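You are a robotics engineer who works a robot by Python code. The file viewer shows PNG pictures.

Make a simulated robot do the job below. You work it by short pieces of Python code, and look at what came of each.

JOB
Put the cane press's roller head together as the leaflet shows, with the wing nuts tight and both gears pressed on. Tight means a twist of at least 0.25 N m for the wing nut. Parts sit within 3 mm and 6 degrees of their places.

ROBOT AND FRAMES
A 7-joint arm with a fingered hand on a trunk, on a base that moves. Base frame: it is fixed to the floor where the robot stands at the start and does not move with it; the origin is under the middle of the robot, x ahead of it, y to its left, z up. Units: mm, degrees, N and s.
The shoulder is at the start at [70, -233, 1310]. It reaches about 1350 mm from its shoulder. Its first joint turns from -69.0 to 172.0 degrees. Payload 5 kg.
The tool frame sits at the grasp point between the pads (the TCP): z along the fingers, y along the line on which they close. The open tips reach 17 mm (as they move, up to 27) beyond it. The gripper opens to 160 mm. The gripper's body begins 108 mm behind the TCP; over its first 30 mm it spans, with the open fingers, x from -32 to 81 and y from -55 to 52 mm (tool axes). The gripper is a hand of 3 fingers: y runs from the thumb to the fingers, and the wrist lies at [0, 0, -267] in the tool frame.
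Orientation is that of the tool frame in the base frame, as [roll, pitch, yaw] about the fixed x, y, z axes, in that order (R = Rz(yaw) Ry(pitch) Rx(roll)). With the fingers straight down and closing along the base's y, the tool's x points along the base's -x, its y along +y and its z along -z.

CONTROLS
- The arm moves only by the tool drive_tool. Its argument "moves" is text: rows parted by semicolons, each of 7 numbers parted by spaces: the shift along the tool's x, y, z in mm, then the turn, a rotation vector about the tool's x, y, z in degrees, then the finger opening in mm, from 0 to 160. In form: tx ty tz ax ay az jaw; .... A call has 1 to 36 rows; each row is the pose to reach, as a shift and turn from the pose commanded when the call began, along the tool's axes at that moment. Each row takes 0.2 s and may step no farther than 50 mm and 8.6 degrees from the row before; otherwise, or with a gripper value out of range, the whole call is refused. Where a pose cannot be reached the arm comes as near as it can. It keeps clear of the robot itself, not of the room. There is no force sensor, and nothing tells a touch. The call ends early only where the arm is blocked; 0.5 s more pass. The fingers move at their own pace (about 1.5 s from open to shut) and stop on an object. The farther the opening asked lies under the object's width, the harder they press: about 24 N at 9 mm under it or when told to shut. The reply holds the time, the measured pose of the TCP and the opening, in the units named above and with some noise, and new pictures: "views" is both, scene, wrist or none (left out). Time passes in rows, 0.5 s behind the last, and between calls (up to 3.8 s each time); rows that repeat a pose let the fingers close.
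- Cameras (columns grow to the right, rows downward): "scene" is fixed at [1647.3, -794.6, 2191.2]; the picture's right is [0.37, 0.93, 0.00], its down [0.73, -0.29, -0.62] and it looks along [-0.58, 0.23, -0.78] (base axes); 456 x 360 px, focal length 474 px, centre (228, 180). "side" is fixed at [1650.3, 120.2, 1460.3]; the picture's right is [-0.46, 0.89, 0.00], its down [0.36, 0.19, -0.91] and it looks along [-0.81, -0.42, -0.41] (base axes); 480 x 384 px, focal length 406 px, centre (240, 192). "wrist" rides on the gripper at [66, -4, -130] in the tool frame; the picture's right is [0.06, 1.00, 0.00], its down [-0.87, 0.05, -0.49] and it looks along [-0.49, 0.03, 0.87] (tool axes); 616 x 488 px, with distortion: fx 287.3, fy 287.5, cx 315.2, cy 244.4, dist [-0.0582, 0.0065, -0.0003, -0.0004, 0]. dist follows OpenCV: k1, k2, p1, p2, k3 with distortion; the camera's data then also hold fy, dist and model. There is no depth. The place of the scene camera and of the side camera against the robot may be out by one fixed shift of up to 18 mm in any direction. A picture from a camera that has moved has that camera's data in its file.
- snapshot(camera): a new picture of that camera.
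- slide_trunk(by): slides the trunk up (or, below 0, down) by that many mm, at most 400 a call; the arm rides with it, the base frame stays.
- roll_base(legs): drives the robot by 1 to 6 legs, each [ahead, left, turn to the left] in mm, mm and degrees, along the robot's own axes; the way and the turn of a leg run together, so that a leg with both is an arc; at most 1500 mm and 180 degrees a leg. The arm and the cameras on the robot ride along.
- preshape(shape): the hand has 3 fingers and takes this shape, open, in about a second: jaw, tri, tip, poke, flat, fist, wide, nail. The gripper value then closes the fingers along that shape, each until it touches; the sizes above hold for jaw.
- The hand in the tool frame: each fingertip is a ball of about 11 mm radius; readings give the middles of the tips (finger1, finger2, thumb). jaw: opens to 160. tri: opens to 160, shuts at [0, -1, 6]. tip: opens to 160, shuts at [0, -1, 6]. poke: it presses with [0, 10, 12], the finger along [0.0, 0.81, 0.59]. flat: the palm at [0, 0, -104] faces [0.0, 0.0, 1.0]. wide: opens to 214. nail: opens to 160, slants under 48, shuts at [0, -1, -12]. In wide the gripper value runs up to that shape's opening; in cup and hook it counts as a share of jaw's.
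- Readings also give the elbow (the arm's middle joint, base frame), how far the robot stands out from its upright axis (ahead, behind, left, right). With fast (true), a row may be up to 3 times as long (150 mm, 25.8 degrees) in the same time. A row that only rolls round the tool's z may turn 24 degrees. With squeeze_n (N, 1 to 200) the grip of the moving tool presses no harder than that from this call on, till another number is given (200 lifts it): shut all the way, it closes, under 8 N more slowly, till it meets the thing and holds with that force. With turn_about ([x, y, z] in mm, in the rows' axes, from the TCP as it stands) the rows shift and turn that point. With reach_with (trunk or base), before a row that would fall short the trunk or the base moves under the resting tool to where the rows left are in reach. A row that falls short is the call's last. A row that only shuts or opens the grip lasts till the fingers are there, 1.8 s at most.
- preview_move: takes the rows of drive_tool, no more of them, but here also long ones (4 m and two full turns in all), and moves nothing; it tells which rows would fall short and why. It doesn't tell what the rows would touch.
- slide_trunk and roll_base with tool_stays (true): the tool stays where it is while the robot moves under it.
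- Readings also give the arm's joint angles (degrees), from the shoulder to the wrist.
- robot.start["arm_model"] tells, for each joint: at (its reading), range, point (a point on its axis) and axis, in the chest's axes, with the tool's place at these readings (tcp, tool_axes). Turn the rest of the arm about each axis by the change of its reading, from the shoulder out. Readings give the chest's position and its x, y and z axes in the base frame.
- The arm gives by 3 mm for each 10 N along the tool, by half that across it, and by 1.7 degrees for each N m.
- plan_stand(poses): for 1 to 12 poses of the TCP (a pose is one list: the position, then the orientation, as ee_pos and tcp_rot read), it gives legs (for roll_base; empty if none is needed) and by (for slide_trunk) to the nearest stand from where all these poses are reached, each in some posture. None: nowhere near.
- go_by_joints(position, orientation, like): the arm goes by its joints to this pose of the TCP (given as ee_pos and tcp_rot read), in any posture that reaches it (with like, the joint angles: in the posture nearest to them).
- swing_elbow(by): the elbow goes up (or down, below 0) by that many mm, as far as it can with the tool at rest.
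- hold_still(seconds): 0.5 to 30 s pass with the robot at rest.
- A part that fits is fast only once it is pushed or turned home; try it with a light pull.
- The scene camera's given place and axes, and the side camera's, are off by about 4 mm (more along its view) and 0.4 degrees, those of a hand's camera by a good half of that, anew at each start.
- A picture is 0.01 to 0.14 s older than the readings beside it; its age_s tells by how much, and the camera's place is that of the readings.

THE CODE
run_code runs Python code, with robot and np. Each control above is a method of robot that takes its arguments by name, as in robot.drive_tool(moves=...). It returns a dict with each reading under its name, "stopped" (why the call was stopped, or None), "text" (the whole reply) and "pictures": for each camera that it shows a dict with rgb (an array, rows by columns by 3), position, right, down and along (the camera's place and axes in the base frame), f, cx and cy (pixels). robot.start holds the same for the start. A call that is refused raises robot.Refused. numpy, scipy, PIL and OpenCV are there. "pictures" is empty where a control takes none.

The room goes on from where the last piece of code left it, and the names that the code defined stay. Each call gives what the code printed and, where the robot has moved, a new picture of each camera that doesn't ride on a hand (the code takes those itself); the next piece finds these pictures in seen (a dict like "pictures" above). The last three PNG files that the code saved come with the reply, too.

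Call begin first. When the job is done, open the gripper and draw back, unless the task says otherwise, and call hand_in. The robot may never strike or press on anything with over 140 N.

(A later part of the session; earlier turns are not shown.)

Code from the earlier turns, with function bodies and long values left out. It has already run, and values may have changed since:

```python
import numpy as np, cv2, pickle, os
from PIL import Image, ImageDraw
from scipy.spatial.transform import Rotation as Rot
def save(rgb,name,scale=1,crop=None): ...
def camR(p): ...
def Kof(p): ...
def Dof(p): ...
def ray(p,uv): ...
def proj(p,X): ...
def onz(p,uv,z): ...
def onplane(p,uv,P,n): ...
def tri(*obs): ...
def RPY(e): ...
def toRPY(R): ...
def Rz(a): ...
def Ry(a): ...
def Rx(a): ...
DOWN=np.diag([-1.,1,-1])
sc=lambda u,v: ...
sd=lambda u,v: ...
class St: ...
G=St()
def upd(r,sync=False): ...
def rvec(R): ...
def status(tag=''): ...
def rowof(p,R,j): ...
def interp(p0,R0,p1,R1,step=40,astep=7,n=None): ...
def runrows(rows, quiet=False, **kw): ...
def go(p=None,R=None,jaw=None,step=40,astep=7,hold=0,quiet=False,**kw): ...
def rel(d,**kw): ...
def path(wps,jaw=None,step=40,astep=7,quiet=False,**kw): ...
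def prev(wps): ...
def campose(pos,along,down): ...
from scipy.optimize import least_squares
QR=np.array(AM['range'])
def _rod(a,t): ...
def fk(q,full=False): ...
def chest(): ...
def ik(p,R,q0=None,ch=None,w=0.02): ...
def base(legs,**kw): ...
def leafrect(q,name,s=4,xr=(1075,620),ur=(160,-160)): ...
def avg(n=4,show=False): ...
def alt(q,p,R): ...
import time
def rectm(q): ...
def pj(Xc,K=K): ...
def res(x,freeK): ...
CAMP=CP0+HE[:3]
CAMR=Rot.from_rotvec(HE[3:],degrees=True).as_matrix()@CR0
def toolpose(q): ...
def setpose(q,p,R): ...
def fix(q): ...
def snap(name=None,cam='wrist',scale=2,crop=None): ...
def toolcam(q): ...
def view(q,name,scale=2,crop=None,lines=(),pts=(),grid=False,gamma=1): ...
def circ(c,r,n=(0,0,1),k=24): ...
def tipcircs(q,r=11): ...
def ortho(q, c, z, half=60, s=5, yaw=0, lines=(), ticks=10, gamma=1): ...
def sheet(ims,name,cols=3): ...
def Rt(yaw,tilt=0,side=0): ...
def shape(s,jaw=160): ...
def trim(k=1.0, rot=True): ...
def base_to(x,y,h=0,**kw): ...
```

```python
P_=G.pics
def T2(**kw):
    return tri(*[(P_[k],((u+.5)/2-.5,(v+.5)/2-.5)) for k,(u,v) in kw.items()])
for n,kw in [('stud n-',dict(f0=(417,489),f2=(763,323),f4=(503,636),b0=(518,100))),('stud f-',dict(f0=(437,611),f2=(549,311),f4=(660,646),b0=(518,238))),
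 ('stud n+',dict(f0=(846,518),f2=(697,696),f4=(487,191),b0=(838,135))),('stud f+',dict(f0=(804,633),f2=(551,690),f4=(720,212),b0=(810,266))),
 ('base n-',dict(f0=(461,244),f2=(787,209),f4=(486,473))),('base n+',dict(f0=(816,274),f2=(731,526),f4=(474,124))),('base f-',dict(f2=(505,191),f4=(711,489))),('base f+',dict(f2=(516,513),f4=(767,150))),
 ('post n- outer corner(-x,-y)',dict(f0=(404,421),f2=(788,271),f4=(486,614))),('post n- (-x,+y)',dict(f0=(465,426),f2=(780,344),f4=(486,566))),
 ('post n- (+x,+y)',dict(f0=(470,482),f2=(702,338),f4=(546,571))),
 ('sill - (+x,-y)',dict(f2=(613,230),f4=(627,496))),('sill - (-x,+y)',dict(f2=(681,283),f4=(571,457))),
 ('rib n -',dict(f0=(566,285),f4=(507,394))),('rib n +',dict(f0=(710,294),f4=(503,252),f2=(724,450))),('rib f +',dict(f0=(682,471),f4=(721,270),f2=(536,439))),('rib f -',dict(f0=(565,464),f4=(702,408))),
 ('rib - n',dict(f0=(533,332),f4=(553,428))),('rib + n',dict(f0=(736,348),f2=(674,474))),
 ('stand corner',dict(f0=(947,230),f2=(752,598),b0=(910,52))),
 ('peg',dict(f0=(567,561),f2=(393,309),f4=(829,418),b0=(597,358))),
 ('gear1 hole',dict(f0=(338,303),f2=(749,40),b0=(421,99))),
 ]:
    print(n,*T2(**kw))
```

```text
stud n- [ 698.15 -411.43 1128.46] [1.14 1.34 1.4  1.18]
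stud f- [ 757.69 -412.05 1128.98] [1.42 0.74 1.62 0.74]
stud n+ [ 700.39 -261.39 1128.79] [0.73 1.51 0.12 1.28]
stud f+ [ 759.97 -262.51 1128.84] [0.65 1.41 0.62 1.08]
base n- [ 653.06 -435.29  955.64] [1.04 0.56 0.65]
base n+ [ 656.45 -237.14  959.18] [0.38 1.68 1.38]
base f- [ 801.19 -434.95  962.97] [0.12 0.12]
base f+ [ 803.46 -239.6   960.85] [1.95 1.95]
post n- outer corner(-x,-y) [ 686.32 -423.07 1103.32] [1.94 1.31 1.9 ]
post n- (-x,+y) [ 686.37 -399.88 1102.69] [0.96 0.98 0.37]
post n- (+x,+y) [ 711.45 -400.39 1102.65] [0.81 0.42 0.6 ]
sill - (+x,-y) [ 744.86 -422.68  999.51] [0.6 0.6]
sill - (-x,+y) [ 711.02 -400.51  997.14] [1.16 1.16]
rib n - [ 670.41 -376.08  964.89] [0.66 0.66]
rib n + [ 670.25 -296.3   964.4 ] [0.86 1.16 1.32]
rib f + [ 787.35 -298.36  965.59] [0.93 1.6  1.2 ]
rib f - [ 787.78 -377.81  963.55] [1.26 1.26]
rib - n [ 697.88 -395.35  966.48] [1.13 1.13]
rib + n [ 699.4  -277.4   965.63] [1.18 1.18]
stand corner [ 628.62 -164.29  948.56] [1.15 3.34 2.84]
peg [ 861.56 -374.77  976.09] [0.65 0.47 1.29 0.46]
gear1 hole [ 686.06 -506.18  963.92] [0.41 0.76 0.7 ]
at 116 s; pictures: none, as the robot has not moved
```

```python
lib4=r'''
from scipy.ndimage import map_coordinates, gaussian_filter
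def box(c,h,R=np.eye(3),use=True): return dict(t='box',c=np.array(c,float),h=np.array(h,float),R=R,use=use)
def cyl(c,r,h,R=np.eye(3),use=True,ends=(1,),sides=True,occ=True): return dict(t='cyl',c=np.array(c,float),r=r,h=h,R=R,use=use,ends=ends,sides=sides,occ=occ)
def seg(a,b): return dict(t='seg',a=np.array(a,float),b=np.array(b,float),use=True)
def place(prims,p,R):
    out=[]
    for m in prims:
        m=dict(m)
        if m['t']=='seg': m['a']=R@m['a']+p; m['b']=R@m['b']+p
        else: m['c']=R@m['c']+p; m['R']=R@m['R']
        out.append(m)
    return out
_E=[]
for ax in range(3):
    for s1 in(-1,1):
        for s2 in(-1,1):
            a=np.zeros(3);a[(ax+1)%3]=s1;a[(ax+2)%3]=s2;d=np.zeros(3);d[ax]=1;_E.append((a,d,ax))
def samples(prims,cam,ns=None,sp=3.):
    X=[];T=[];out=[];k=0
    def cnt(L):
        nonlocal k
        n=max(2,min(24,int(L/sp))) if ns is None else ns[k]; k+=1; out.append(n); return n
    def line(a,b):
        n=cnt(np.linalg.norm(b-a)); t=((np.arange(n)+1)/(n+1))[:,None]; X.append(a+(b-a)*t); T.append(np.tile((b-a)/(np.linalg.norm(b-a)+1e-9),(n,1)))
    for m in prims:
        if m['use'] is False: continue
        if m['t']=='seg': line(m['a'],m['b'])
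        elif m['t']=='box':
            for a,d,ax in _E:
                if m['use']=='top' and a[2]!=1: continue
                if m['use']=='nobot' and a[2]==-1: continue
                line(m['c']+m['R']@((a-d)*m['h']),m['c']+m['R']@((a+d)*m['h']))
        else:
            for e in m['ends']:
                n=cnt(2*np.pi*m['r']*1.5); t=np.arange(n)*2*np.pi/n
                X.append(m['c']+np.c_[m['r']*np.cos(t),m['r']*np.sin(t),np.full(n,e*m['h'])]@m['R'].T); T.append(np.c_[-np.sin(t),np.cos(t),0*t]@m['R'].T)
            if m['sides']:
                v=m['R'].T@(cam-m['c']); d=np.hypot(v[0],v[1]); ph=np.arctan2(v[1],v[0]); al=np.arccos(min(.999,m['r']/d))
                for s in(-1,1):
                    u=m['r']*np.array([np.cos(ph+s*al),np.sin(ph+s*al),0]); line(m['c']+m['R']@(u-[0,0,m['h']]),m['c']+m['R']@(u+[0,0,m['h']]))
    return np.concatenate(X),np.concatenate(T),out
def hidden(prims,cam,X,eps=.35):
    hid=np.zeros(len(X),bool)
    for m in prims:
        if m['t']=='seg' or not m.get('occ',True): continue
        o=(X-m['c'])@m['R']; d=(cam-X)@m['R']; d[np.abs(d)<1e-9]=1e-9
        e=eps if m['use'] is not False else 0
        if m['t']=='box':
            h=m['h']-e; t1=(-h-o)/d;t2=(h-o)/d; lo=np.minimum(t1,t2).max(1);hi=np.maximum(t1,t2).min(1)
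        else:
            r=m['r']-e;h=m['h']-e;A=(d[:,:2]**2).sum(1);B=(o[:,:2]*d[:,:2]).sum(1);Cc=(o[:,:2]**2).sum(1)-r*r;D=B*B-A*Cc;sq=np.sqrt(np.maximum(D,0))
            t1=(-h-o[:,2])/d[:,2];t2=(h-o[:,2])/d[:,2];lo=np.maximum((-B-sq)/A,np.minimum(t1,t2));hi=np.minimum((-B+sq)/A,np.maximum(t1,t2));hi[D<=0]=-1
        hid|=(hi>lo)&(hi>0)&(lo<1)
    return hid
def fproj(q,X,dp=None):
    R=camR(q) if 'Rc' not in q else q['Rc']; pos=q['position']
    if dp is not None:
        R=Rot.from_rotvec(dp[3:],degrees=True).as_matrix()@R; pos=pos+dp[:3]
    Xc=(X-pos)@R; k1,k2,p1,p2,_=Dof(q)
    x=Xc[:,0]/Xc[:,2];y=Xc[:,1]/Xc[:,2];r2=x*x+y*y;f=1+k1*r2+k2*r2*r2
    return np.c_[q['f']*(x*f+2*p1*x*y+p2*(r2+2*x*x))+q['cx'],q.get('fy',q['f'])*(y*f+p1*(r2+2*y*y)+2*p2*x*y)+q['cy']]
def fingermask(q):
    if 'fm' not in q:
        v=cv2.GaussianBlur(q['rgb'],(5,5),0).astype(int); d=((v.max(2)<115)&(v.max(2)-v.min(2)<28)).astype(np.uint8)
        d=cv2.morphologyEx(d,cv2.MORPH_CLOSE,np.ones((5,5),np.uint8)); d=cv2.morphologyEx(d,cv2.MORPH_OPEN,np.ones((13,13),np.uint8))
        n,lab=cv2.connectedComponents(d); keep=set(lab[-1,:])-{0}
        q['fm']=cv2.dilate(np.isin(lab,list(keep)).astype(np.uint8),np.ones((7,7),np.uint8))>0
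    return q['fm']
PIXOFF=0.0
def fitmodel(model,x0,sig,qs,win=(5,3,2,1.5),pose=(0.5,0.05),thr=5,occl=(),verbose=True,sp=3.):
    keys=[k for k in x0 if sig.get(k,0)>0]; par=dict(x0); nq=len(qs); nk=len(keys)
    s=np.array([sig[k] for k in keys]); xi=np.array([x0[k] for k in keys],float); x=np.r_[xi,np.zeros(6*nq if pose else 0)]
    qs=[dict(q,Rc=camR(q),fm=fingermask(q)) for q in qs]
    ims=[gaussian_filter(q['rgb'].astype(float),(.6,.6,0)) for q in qs]
    def mk(x): par.update(zip(keys,x[:nk])); return model(par)
    dpf=lambda x,i:x[nk+6*i:nk+6*i+6] if pose else None
    for w in win:
        pr=mk(x); M=[]
        for i,q in enumerate(qs):
            X,T,ns=samples(pr,q['position'],sp=sp); uv=fproj(q,X,dpf(x,i)); t=fproj(q,X+.3*T,dpf(x,i))-uv; tl=np.linalg.norm(t,axis=1); t/=tl[:,None]+1e-9; nn=np.c_[-t[:,1],t[:,0]]
            Xc=(X-q['position'])@q['Rc']; H,W=q['fm'].shape
            ok=~hidden(list(pr)+list(occl),q['position'],X)&(Xc[:,2]>0)&(np.abs(Xc[:,:2]/Xc[:,2:]).max(1)<1.4)&(uv[:,0]>6)&(uv[:,0]<W-7)&(uv[:,1]>6)&(uv[:,1]<H-7)&(tl>.06)
            id_=np.where(ok)[0]; id_=id_[~q['fm'][uv[id_,1].astype(int),uv[id_,0].astype(int)]]
            off=np.arange(-w-.75,w+.76,.25); Pp=uv[id_,None]+off[None,:,None]*nn[id_,None]
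            prof=sum(np.stack([map_coordinates(ims[i][...,c],[Pp[...,1]+a*t[id_,None,1],Pp[...,0]+a*t[id_,None,0]],order=1,mode='nearest') for c in range(3)],-1) for a in(-1,0,1))/3
            g=np.linalg.norm(prof[:,4:]-prof[:,:-4],axis=2)/1.7; o=off[2:-2]
            lm=np.zeros_like(g); lm[:,1:-1]=np.where((g[:,1:-1]>=g[:,2:])&(g[:,1:-1]>=g[:,:-2]),g[:,1:-1],0)
            j=(lm*np.exp(-.5*(o/(w*.8))**2)).argmax(1) if len(id_) else np.zeros(0,int); gg=lm[np.arange(len(j)),j]; good=gg>thr
            id_=id_[good];j=j[good];g=g[good];a=np.arange(len(j)); den=g[a,j-1]-2*g[a,j]+g[a,j+1]; d=o[j]+.25*(g[a,j-1]-g[a,j+1])/(2*np.minimum(den,-1e-6))
            M.append((ns,id_,uv[id_]+d[:,None]*nn[id_],nn[id_]))
        def rs(x,raw=False):
            pr=mk(x);E=[]
            for i,(q,(ns,id_,tg,nn)) in enumerate(zip(qs,M)):
                X,_,_=samples(pr,q['position'],ns); E.append(((fproj(q,X[id_],dpf(x,i))-tg)*nn).sum(1))
            if raw: return E
            e=np.concatenate(E)/.7; e=np.sign(e)*np.sqrt(np.log1p(e*e/(w*.4)**2))*(w*.4)
            return np.r_[e,(x[:nk]-xi)/s,(x[nk:].reshape(-1,6)/np.repeat(pose,3)).ravel() if pose else []]
        x=least_squares(rs,x,max_nfev=5,diff_step=None,x_scale=1.).x
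    E=rs(x,True); pr=mk(x)
    if verbose:
        print({k:round(float(par[k]),2) for k in keys}); print('  n',[len(e) for e in E],'med',[round(float(np.median(np.abs(e))),2) if len(e) else None for e in E])
        if pose and verbose>1: print(x[nk:].reshape(-1,6))
    outq=[]
    for i,q in enumerate(qs):
        q=dict(q); 
        if pose:
            dp=dpf(x,i); q['Rc']=Rot.from_rotvec(dp[3:],degrees=True).as_matrix()@q['Rc']; q['position']=q['position']+dp[:3]; q['right'],q['down'],q['along']=q['Rc'].T
            if 'R' in q: q['R']=q['Rc']@CAMR.T; q['P']=q['position']-q['R']@CAMP
        q.pop('Rc'); outq.append(q)
    return dict(par),outq
def overlay(q,prims,size=500,pad=12,gamma=1,occl=(),crop=None,col=(255,0,255)):
    X,T,_=samples(prims,q['position'],sp=1.5); v=~hidden(list(prims)+list(occl),q['position'],X); uv=fproj(q,X)
    H,W=q['rgb'].shape[:2]
    if crop is None:
        lo=np.maximum(uv.min(0)-pad,0);hi=np.minimum(uv.max(0)+pad,[W,H]); crop=[int(lo[0]),int(lo[1]),int(hi[0]),int(hi[1])]
        if crop[2]<=crop[0] or crop[3]<=crop[1]: return Image.new('RGB',(10,10))
    s=size/max(crop[2]-crop[0],crop[3]-crop[1]); im=view(q,None,s,crop,gamma=gamma); d=ImageDraw.Draw(im)
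    for u,w in uv[v]:
        a,b=(u-crop[0]+.5)*s-.5,(w-crop[1]+.5)*s-.5; d.rectangle([a-.5,b-.5,a+.5,b+.5],fill=col)
    return im
'''
open('lib4.py','w').write(lib4); exec(lib4)
def frame_local(a):
    pr=[box([0,0,(a['zb']+a['zt'])/2],[a['bx'],a['by'],(a['zb']-a['zt'])/2],use='top')]
    for sy in(-1,1):
        pr.append(box([0,sy*a['py'],(a['zs']+a['zb'])/2],[a['px']+a['hx']-1,a['hy']-.2,(a['zs']-a['zb'])/2],use=False))
        pr.append(box([0,sy*a['py'],(985+a['zb'])/2],[52,a['hy']-.2,(985-a['zb'])/2],use=False))
        for s in(-1,1): pr.append(seg([-a['px']+a['hx'],sy*a['py']+s*a['hy'],a['zs']],[a['px']-a['hx'],sy*a['py']+s*a['hy'],a['zs']]))
        for sx in(-1,1):
            pr.append(box([sx*a['px'],sy*a['py'],(a['zp']+1005)/2],[a['hx'],a['hy'],(a['zp']-1005)/2],use='nobot'))
            pr.append(cyl([sx*a['px'],sy*a['py'],(a['zp']+a['zu']-2)/2],a['ru'],(a['zu']-2-a['zp'])/2,ends=()))
    return pr
def frame(a): return place(frame_local(a),np.array([a['x'],a['y'],0]),Rz(a['yaw']))
F0=dict(x=729,y=-336.9,yaw=-.85,zb=959,zt=946,bx=74.5,by=99.5,px=30,py=75,hx=12.5,hy=12,zs=998,zp=1103,zu=1128.5,ru=4)
sg={k:2 for k in F0}; sg['zt']=0; sg['zu']=0
qs=[P_[k] for k in ['f0','f1','f2','f3','f4','b0']]
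t=time.time();F,oq=fitmodel(frame,F0,sg,qs,pose=(1,.1),verbose=2,sp=5);print(time.time()-t)
sheet([overlay(q,frame(F),700) for q in oq[1:5]],'m.png',2)
```

```text
{'x': 729.57, 'y': -336.91, 'yaw': -0.89, 'zb': 960.76, 'bx': 73.8, 'by': 98.15, 'px': 29.42, 'py': 74.61, 'hx': 12.48, 'hy': 11.51, 'zs': 997.37, 'zp': 1104.28, 'ru': 3.49}
  n [367, 396, 365, 354, 312, 220] med [0.21, 0.24, 0.28, 0.21, 0.32, 0.24]
[[-0.3  -0.08  1.27  0.02 -0.07  0.07]
 [-0.94 -0.66 -1.12 -0.07 -0.    0.17]
 [ 0.06  0.66  0.89 -0.1  -0.01 -0.5 ]
 [ 1.08  0.39 -0.96  0.01  0.01  0.06]
 [ 0.19  0.33 -0.78 -0.05  0.02  0.13]
 [-0.24 -0.63  0.1  -0.04  0.    0.06]]
6.115637302398682
at 116 s; pictures: m.png
```

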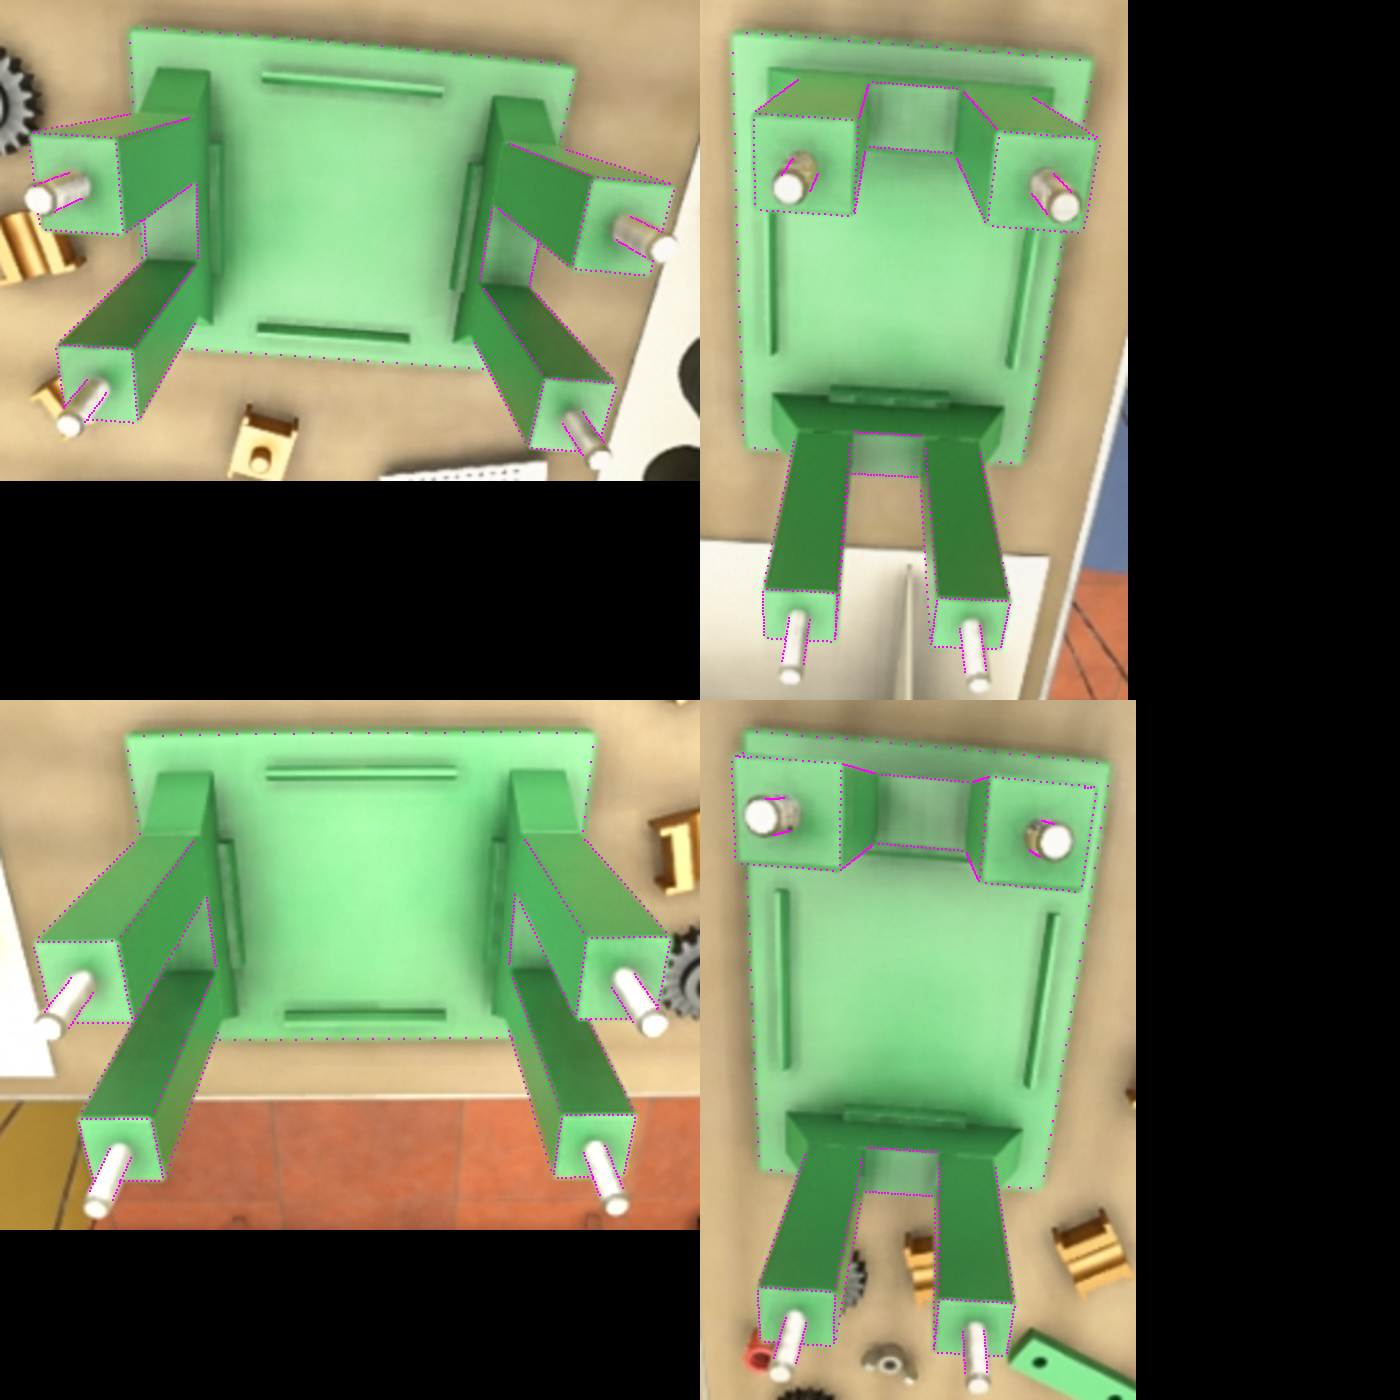

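```python
G.cp+=np.array([2,-1.7,-1.6])
F1=dict(F)
path([([760,-560,1170],Rt(0))],quiet=True)
go([730,-600,1070],Rt(0),hold=2); snap('g0')
go([850,-730,1070],Rt(0),hold=2); snap('g1')
go([870,-700,1070],Rt(-90),hold=2); snap('g2')
```

```text
t 119.4 p [ 728.4 -599.7 1068.5] rpy [ 179.8    0.  -179.9] op 159.2 | err [-1.6  0.3 -1.5] rot [0.2 0.  0.1] | j [  0 125 -29 100 -55  29  10] 
 t 121.9 p [ 849.8 -728.1 1068.7] rpy [ 179.8    0.  -179.9] op 159.2 | err [-0.2  1.9 -1.3] rot [0.2 0.  0.1] | j [-30 125 -13  69 -53  44   0] 
 t 125.8 p [ 870.6 -699.9 1070. ] rpy [-179.9   -0.1   90.1] op 159.2 | err [0.6 0.1 0. ] rot [0.1 0.1 0.1] | j [-33 118   6  66 -71  33  82]
at 126 s; pictures: scene, side, g0.png, g1.png, g2.png
```

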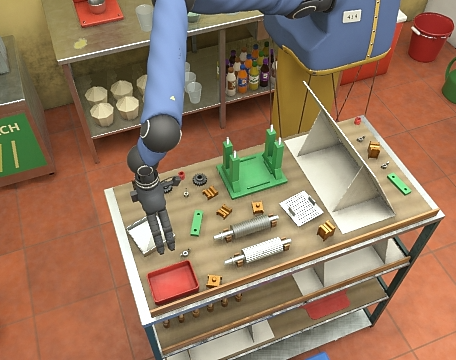

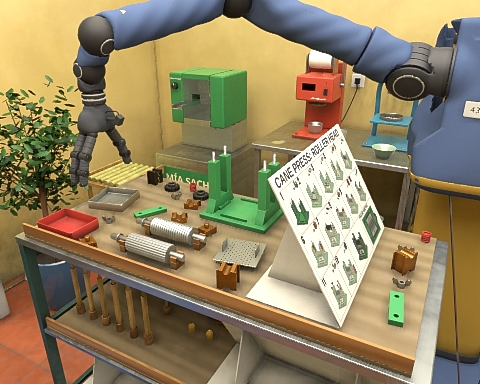

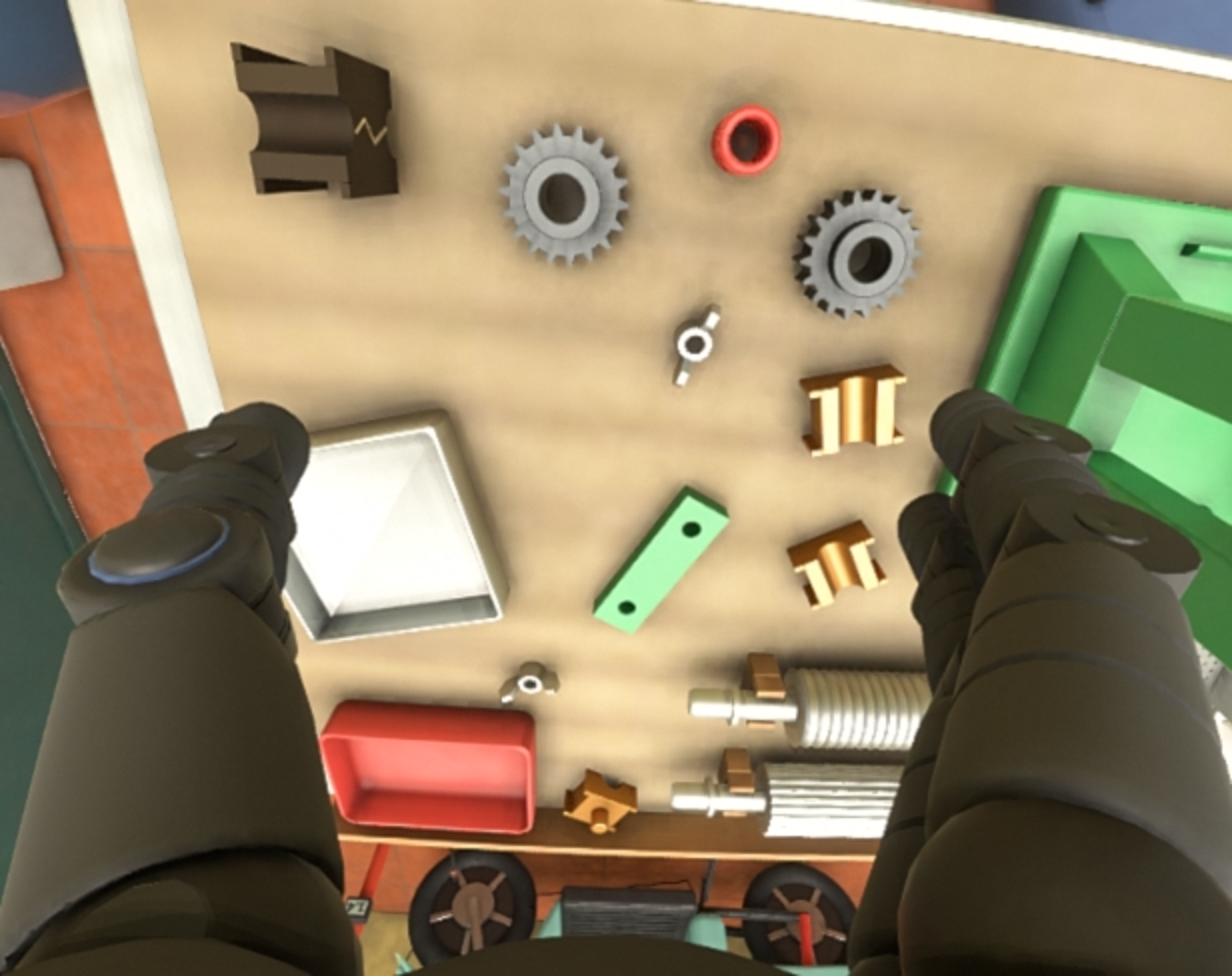

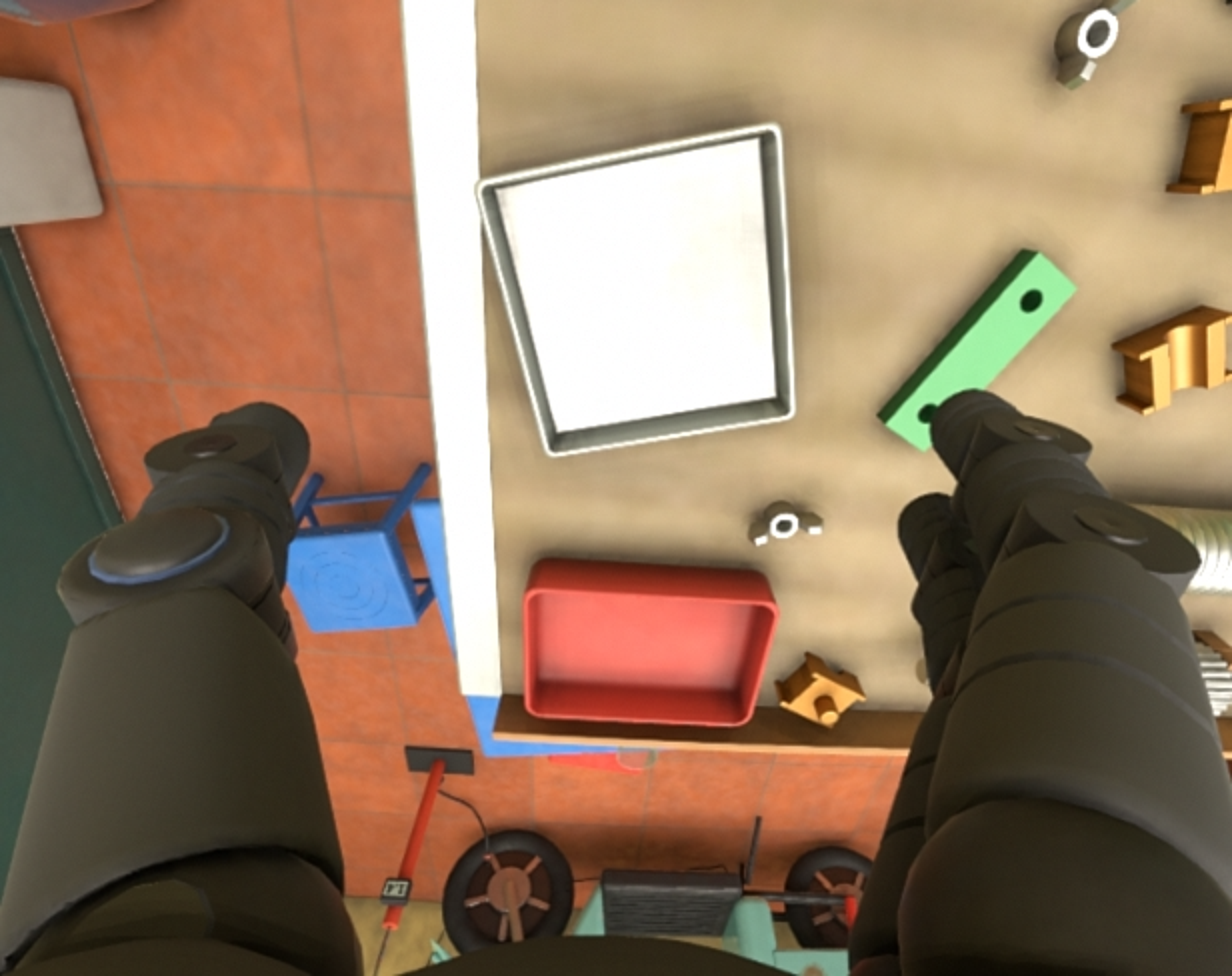

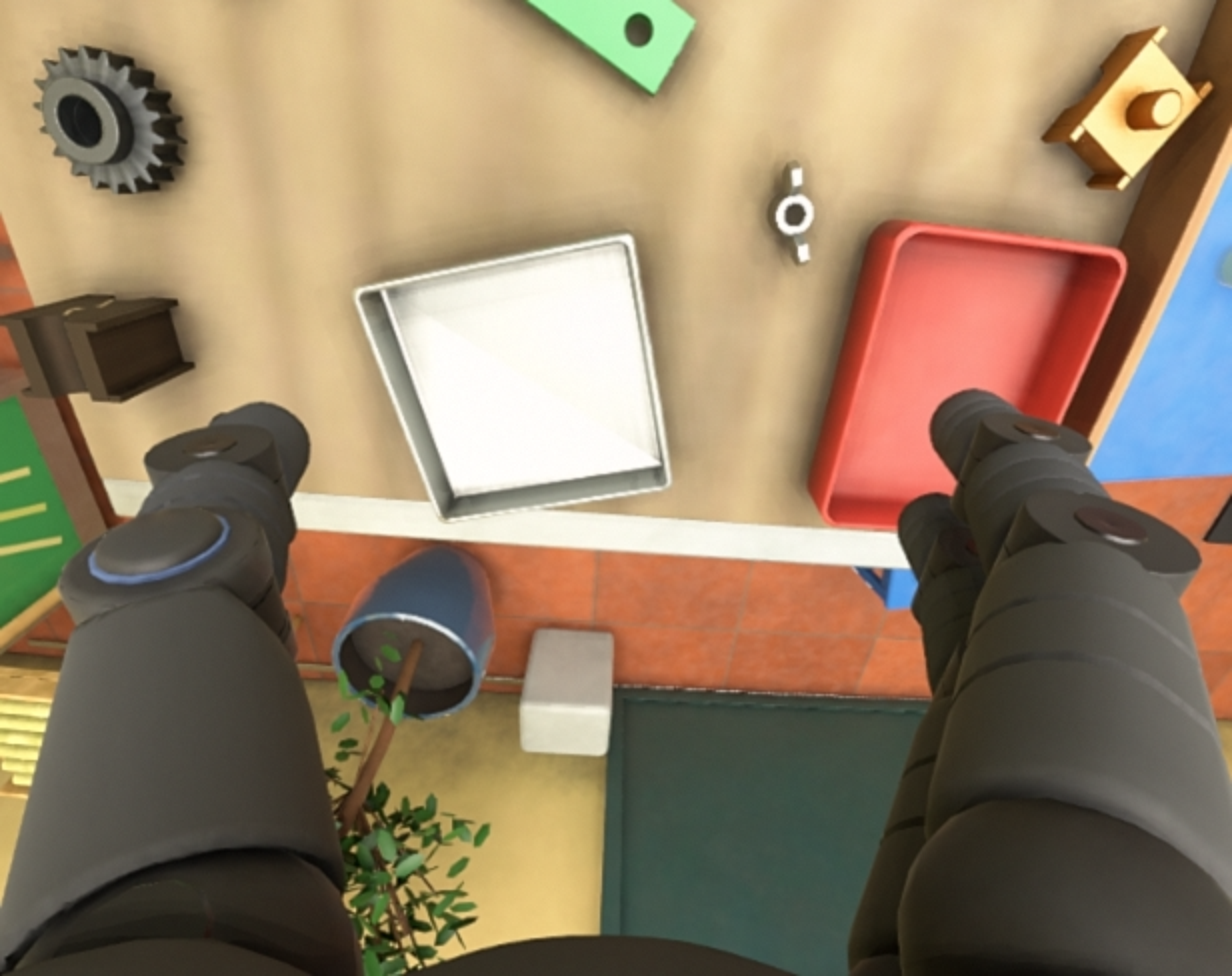

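```python
go([980,-580,1075],Rt(-90),hold=2); snap('g3',scale=0)
go([960,-560,1075],Rt(0),hold=2); snap('g4')
go([960,-420,1075],Rt(0),hold=2); snap('g5',scale=0)
go([960,-300,1075],Rt(0),hold=2); snap('g6')
go([970,-300,1075],Rt(-90),hold=2); snap('g7')
```

```text
t 127.4 p [ 979.6 -578.9 1072.6] rpy [-179.9   -0.1   90.1] op 159.2 | err [-0.4  1.1 -2.4] rot [0.1 0.1 0.1] | j [-42 126  16  70 -68  34  95] 
 t 130.5 p [ 960.  -559.2 1076.1] rpy [ 180.     0.2 -179.7] op 159.2 | err [0.  0.8 1.1] rot [ 0.  -0.2  0.3] | j [-34 132  -2  80 -50  40  18] 
 t 132.2 p [ 961.5 -419.8 1074. ] rpy [-179.9    0.1 -179.8] op 159.2 | err [ 1.5  0.2 -1. ] rot [-0.1 -0.1  0.2] | j [-32 134   5  94 -52  33  31] 
 t 133.3 p [ 960.4 -302.3 1076.3] rpy [180.    0.1 179.9] op 159.2 | err [ 0.4 -2.3  1.3] rot [-0.  -0.1 -0.1] | j [-33 134  15 103 -55  28  42] 
 t 136.4 p [ 969.4 -298.9 1074.9] rpy [-179.8    0.    89.8] op 159.2 | err [-0.6  1.1 -0.1] rot [ 0.   0.2 -0.2] | j [-39 129  26 101 -66  25 128]
at 136 s; pictures: scene, side, g4.png, g6.png, g7.png
```

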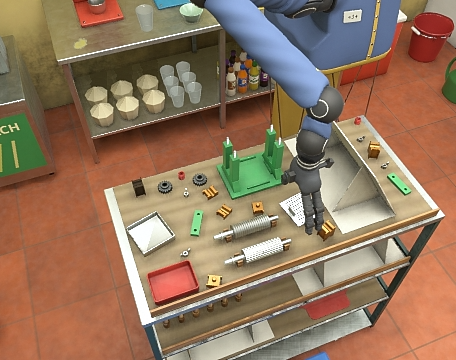

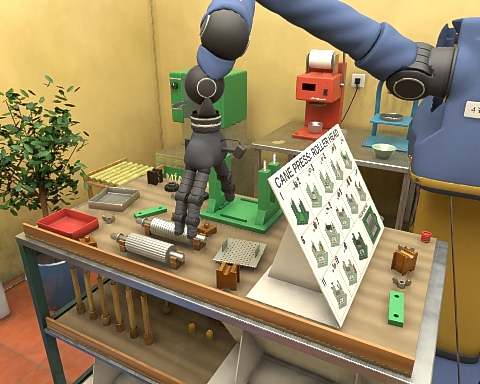

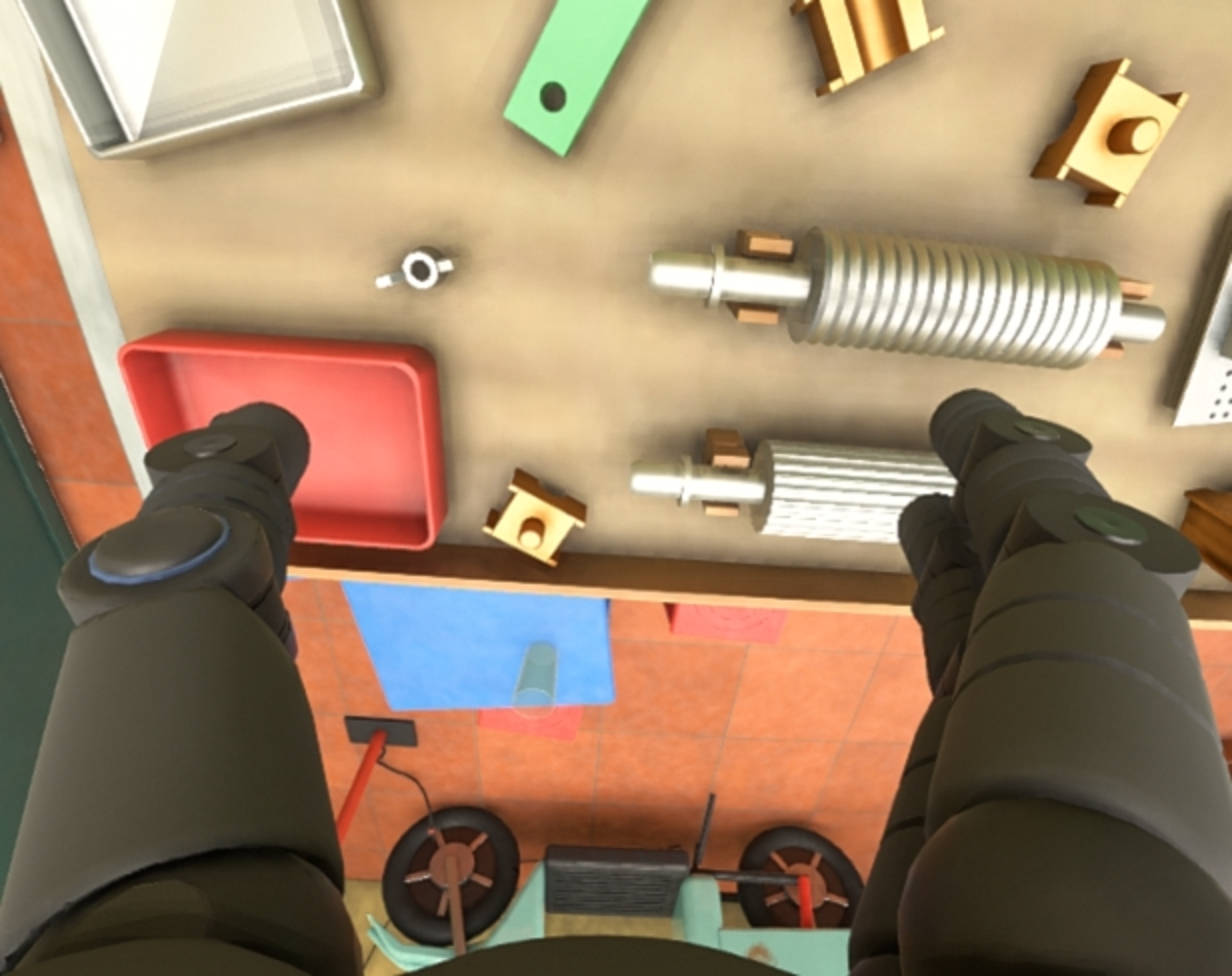

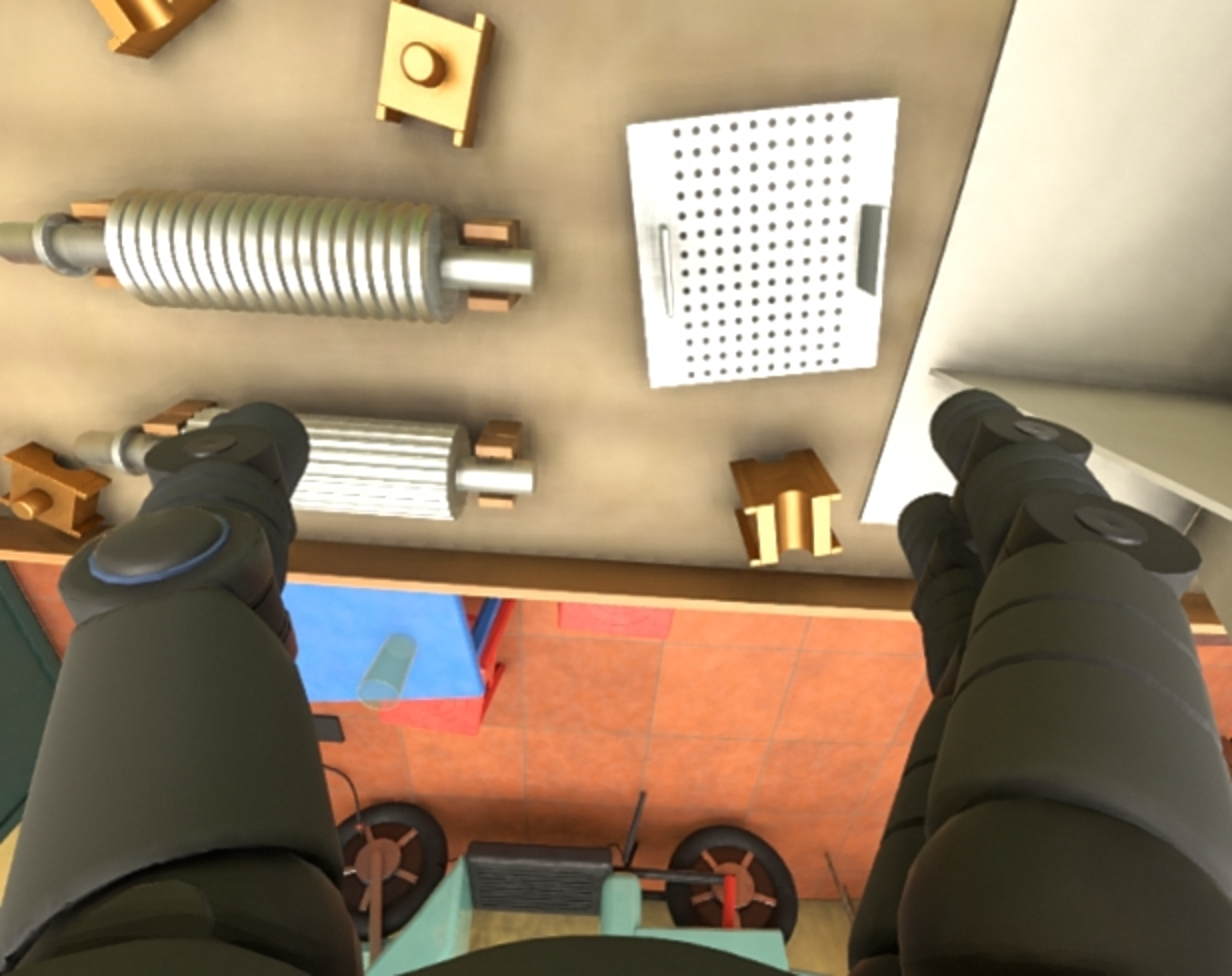

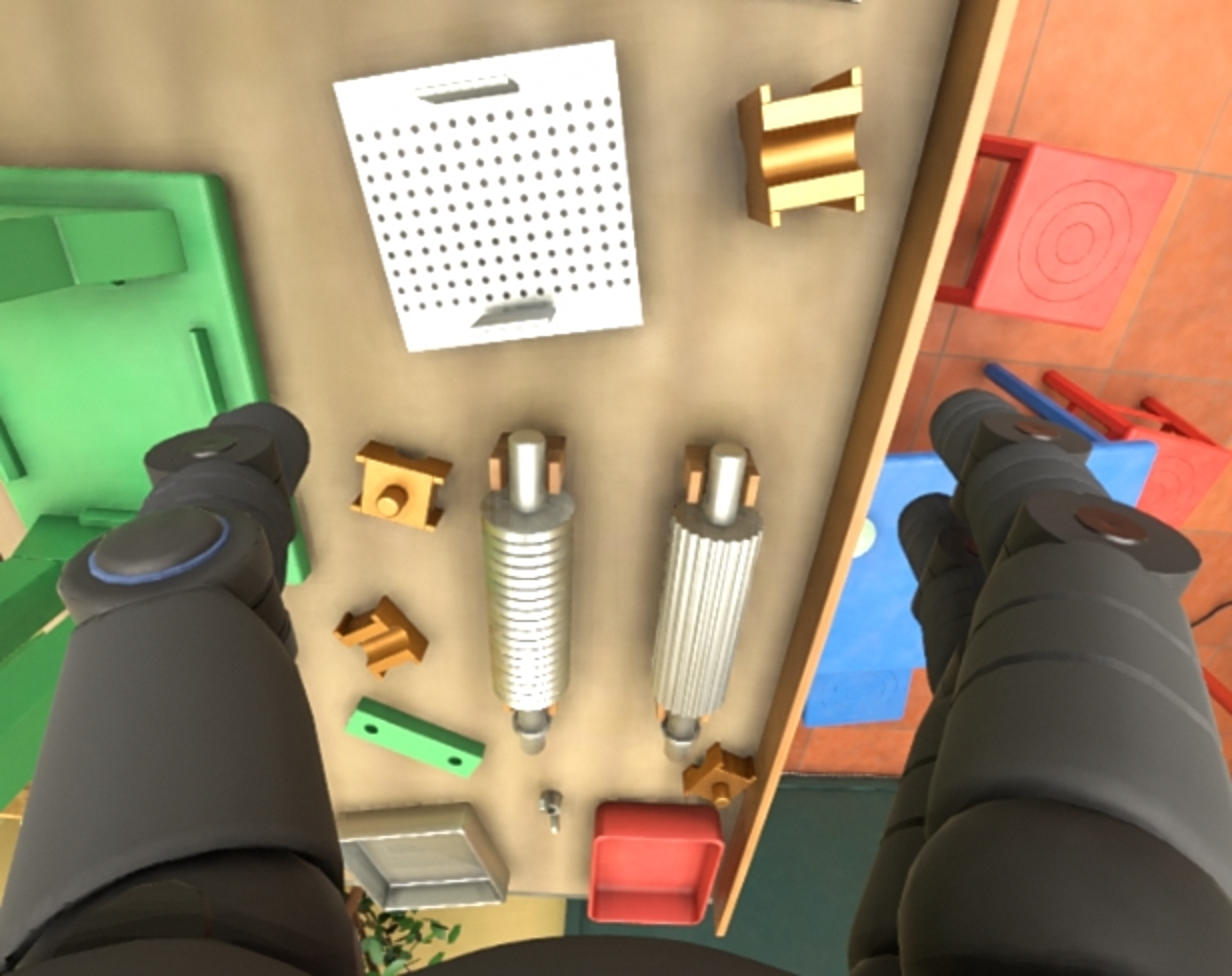

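```python
for n,kw in [('tray n+',dict(g0=(433,425),g1=(779,125),g2=(356,290))),('tray n-',dict(g1=(477,182),g2=(442,521))),('tray f-',dict(g0=(314,642),g1=(550,456),g2=(671,486))),('tray f+',dict(g0=(502,617),g1=(794,417),g2=(632,234))),
('str n-',dict(g6=(627,126),g7=(409,351),f4=(874,294))),('str n+',dict(g6=(898,98),g7=(334,84),f4=(888,88))),('str f+',dict(g6=(877,366),g7=(613,41),f4=(1089,75))),('str f-',dict(g6=(650,388),g7=(642,324),f4=(1050,280))),
('tab- n',dict(g6=(663,225),g7=(472,325))),('tab- f',dict(g6=(671,317),g7=(553,316))),('tab+ n',dict(g6=(885,206),g7=(417,93))),('tab+ f',dict(g6=(877,295),g7=(511,80))),
('tall1',dict(g6=(743,507),g7=(775,225))),('tall1',dict(g6=(840,497),g7=(765,86))),('tall1',dict(g6=(752,565),g7=(863,210))),('tall1',dict(g6=(843,551),g7=(860,69))),('tall1 bot',dict(g6=(730,462),g7=(749,217))),
('low1',dict(g0=(806,391),f2=(566,22))),('low1',dict(g0=(812,455),f2=(566,22))),('low1',dict(g0=(905,378),f2=(646,107))),('low1',dict(g0=(903,439),f2=(586,121))),
('low2',dict(g0=(814,607),f2=(377,67))),('low2',dict(g0=(887,578),f2=(428,150))),('low2',dict(g0=(874,537),f2=(482,119))),
('peg1',dict(g6=(420,61),g4=(1146,134),g7=(390,503))),('peg2',dict(g1=(829,715),g4=(529,541),g2=(1163,107))),
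('r1 end',dict(g6=(533,271),g4=(1163,326),g7=(527,440))),('r2 end',dict(g6=(533,478),g7=(729,453))),('r1 tip',dict(g4=(651,271),g0=(689,702))),('r2 tip',dict(g4=(631,477),g0=(673,797))),
('bar h1',dict(g0=(691,528),g1=(1031,300))),('bar h2',dict(g0=(626,607),g4=(552,96),g2=(639,30))),
('nut1',dict(g0=(694,344),g1=(1098,34))),('nut2',dict(g0=(530,684),g1=(784,525),g2=(794,215),g4=(420,270))),
('gear2',dict(g0=(561,197),g2=(79,121))),('gear1',dict(g0=(870,259),f2=(749,40))),('spring',dict(g0=(749,140),f0=(229,229))),
]:
    print(n,*T2(**kw))
```

```text
tray n+ [ 764.86 -678.54  966.52] [0.98 1.55 1.31]
tray n- [ 789.98 -781.71  970.27] [0.85 0.85]
tray f- [ 895.44 -757.36  968.85] [1.13 1.3  0.84]
tray f+ [ 871.32 -653.39  968.03] [1.16 1.31 0.72]
str n- [ 878.51 -304.8   960.29] [1.08 0.15 0.97]
str n+ [ 862.02 -207.21  959.15] [1.24 0.73 0.71]
str f+ [ 961.26 -191.27  961.54] [1.2  0.45 0.94]
str f- [ 977.63 -288.58  961.75] [0.44 0.52 0.79]
tab- n [ 910.56 -288.8   975.67] [0.17 0.17]
tab- f [ 942.83 -283.12  978.76] [0.25 0.25]
tab+ n [ 898.7  -211.72  981.86] [0.39 0.39]
tab+ f [ 929.36 -206.83  981.45] [0.51 0.51]
tall1 [1019.88 -245.33  989.32] [0.09 0.09]
tall1 [1009.3  -206.15  994.86] [0.3 0.3]
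tall1 [1046.93 -238.13  994.83] [0.17 0.17]
tall1 [1036.53 -199.18  996.04] [0.45 0.45]
tall1 bot [1018.09 -245.3   949.49] [0.12 0.12]
low1 [ 764.02 -510.05  926.01] [11.64 11.64]
low1 [ 771.53 -508.83  960.3 ] [0.22 0.22]
low1 [ 732.04 -476.6   961.95] [0.28 0.28]
low1 [ 760.85 -468.77  960.95] [0.12 0.12]
low2 [ 862.67 -487.05  958.27] [0.35 0.35]
low2 [ 840.93 -452.17  958.51] [0.54 0.54]
low2 [ 812.97 -467.55  961.29] [1.4 1.4]
peg1 [ 864.52 -374.19  972.07] [0.69 0.73 0.29]
peg2 [1051.08 -597.19  975.1 ] [1.17 1.55 0.85]
r1 end [ 930.36 -336.85  975.41] [0.89 0.6  0.37]
r2 end [1018.62 -338.6   975.05] [0.09 0.09]
r1 tip [ 927.83 -549.13  969.41] [0.27 0.27]
r2 tip [1016.75 -550.52  972.11] [0.42 0.42]
bar h1 [ 817.11 -559.15  957.38] [0.87 0.87]
bar h2 [ 870.58 -589.03  955.15] [0.06 0.22 0.27]
nut1 [ 725.67 -567.83  957.23] [1. 1.]
nut2 [ 933.96 -642.87  955.82] [0.6  1.23 1.05 0.77]
gear2 [ 671.71 -623.75  965.9 ] [0.14 0.14]
gear1 [ 685.95 -506.26  966.4 ] [0.61 0.61]
spring [ 648.71 -558.01  963.93] [0.57 0.57]
at 136 s; pictures: none, as the robot has not moved
```

```python
go([970,-300,1280],Rt(-90),quiet=True)
go([1030,-200,1300],Rt(-150),jaw=40,hold=2)
q1=snap('h1',cam='side',scale=0)
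go([1030,-200,1300],Rt(-60),hold=2)
q2=snap('h2',cam='side',scale=0)
def handview(q):
    p,R=q['tcp'],q['tR']; uv=proj(q,p+R@np.array([0,0,-110]))[0]
    q=dict(q); q['position']=q['position']+np.array([-5,4,11])
    L=[np.array([[x,y,z] for x,y in [(-32,-55),(81,-55),(81,52),(-32,52),(-32,-55)]])@R.T+p for z in(-108,-138)]
    return view(q,None,7,(uv[0]-55,max(0,uv[1]-80),uv[0]+55,uv[1]+80),L,[p,p+R@CAMP],gamma=.6)
sheet([handview(q1),handview(q2)],'m.png',2)
```

```text
t 140.9 p [1023.3 -214.9 1296. ] rpy [-179.8    0.2   38.6] op 39.3 | err [ -6.7 -14.9  -4. ] rot [0.05 0.28 8.6 ] | j [-36 140  40  88 -84  39 173] 
 t 144.0 p [1022.6 -213.1 1297.6] rpy [-179.8   -0.3  128.3] op 38.8 | err [ -7.4 -13.1  -2.4] rot [0.14 0.33 8.3 ] | j [-30 146  27  90 -71  46  88]
at 144 s; pictures: scene, side, m.png
```

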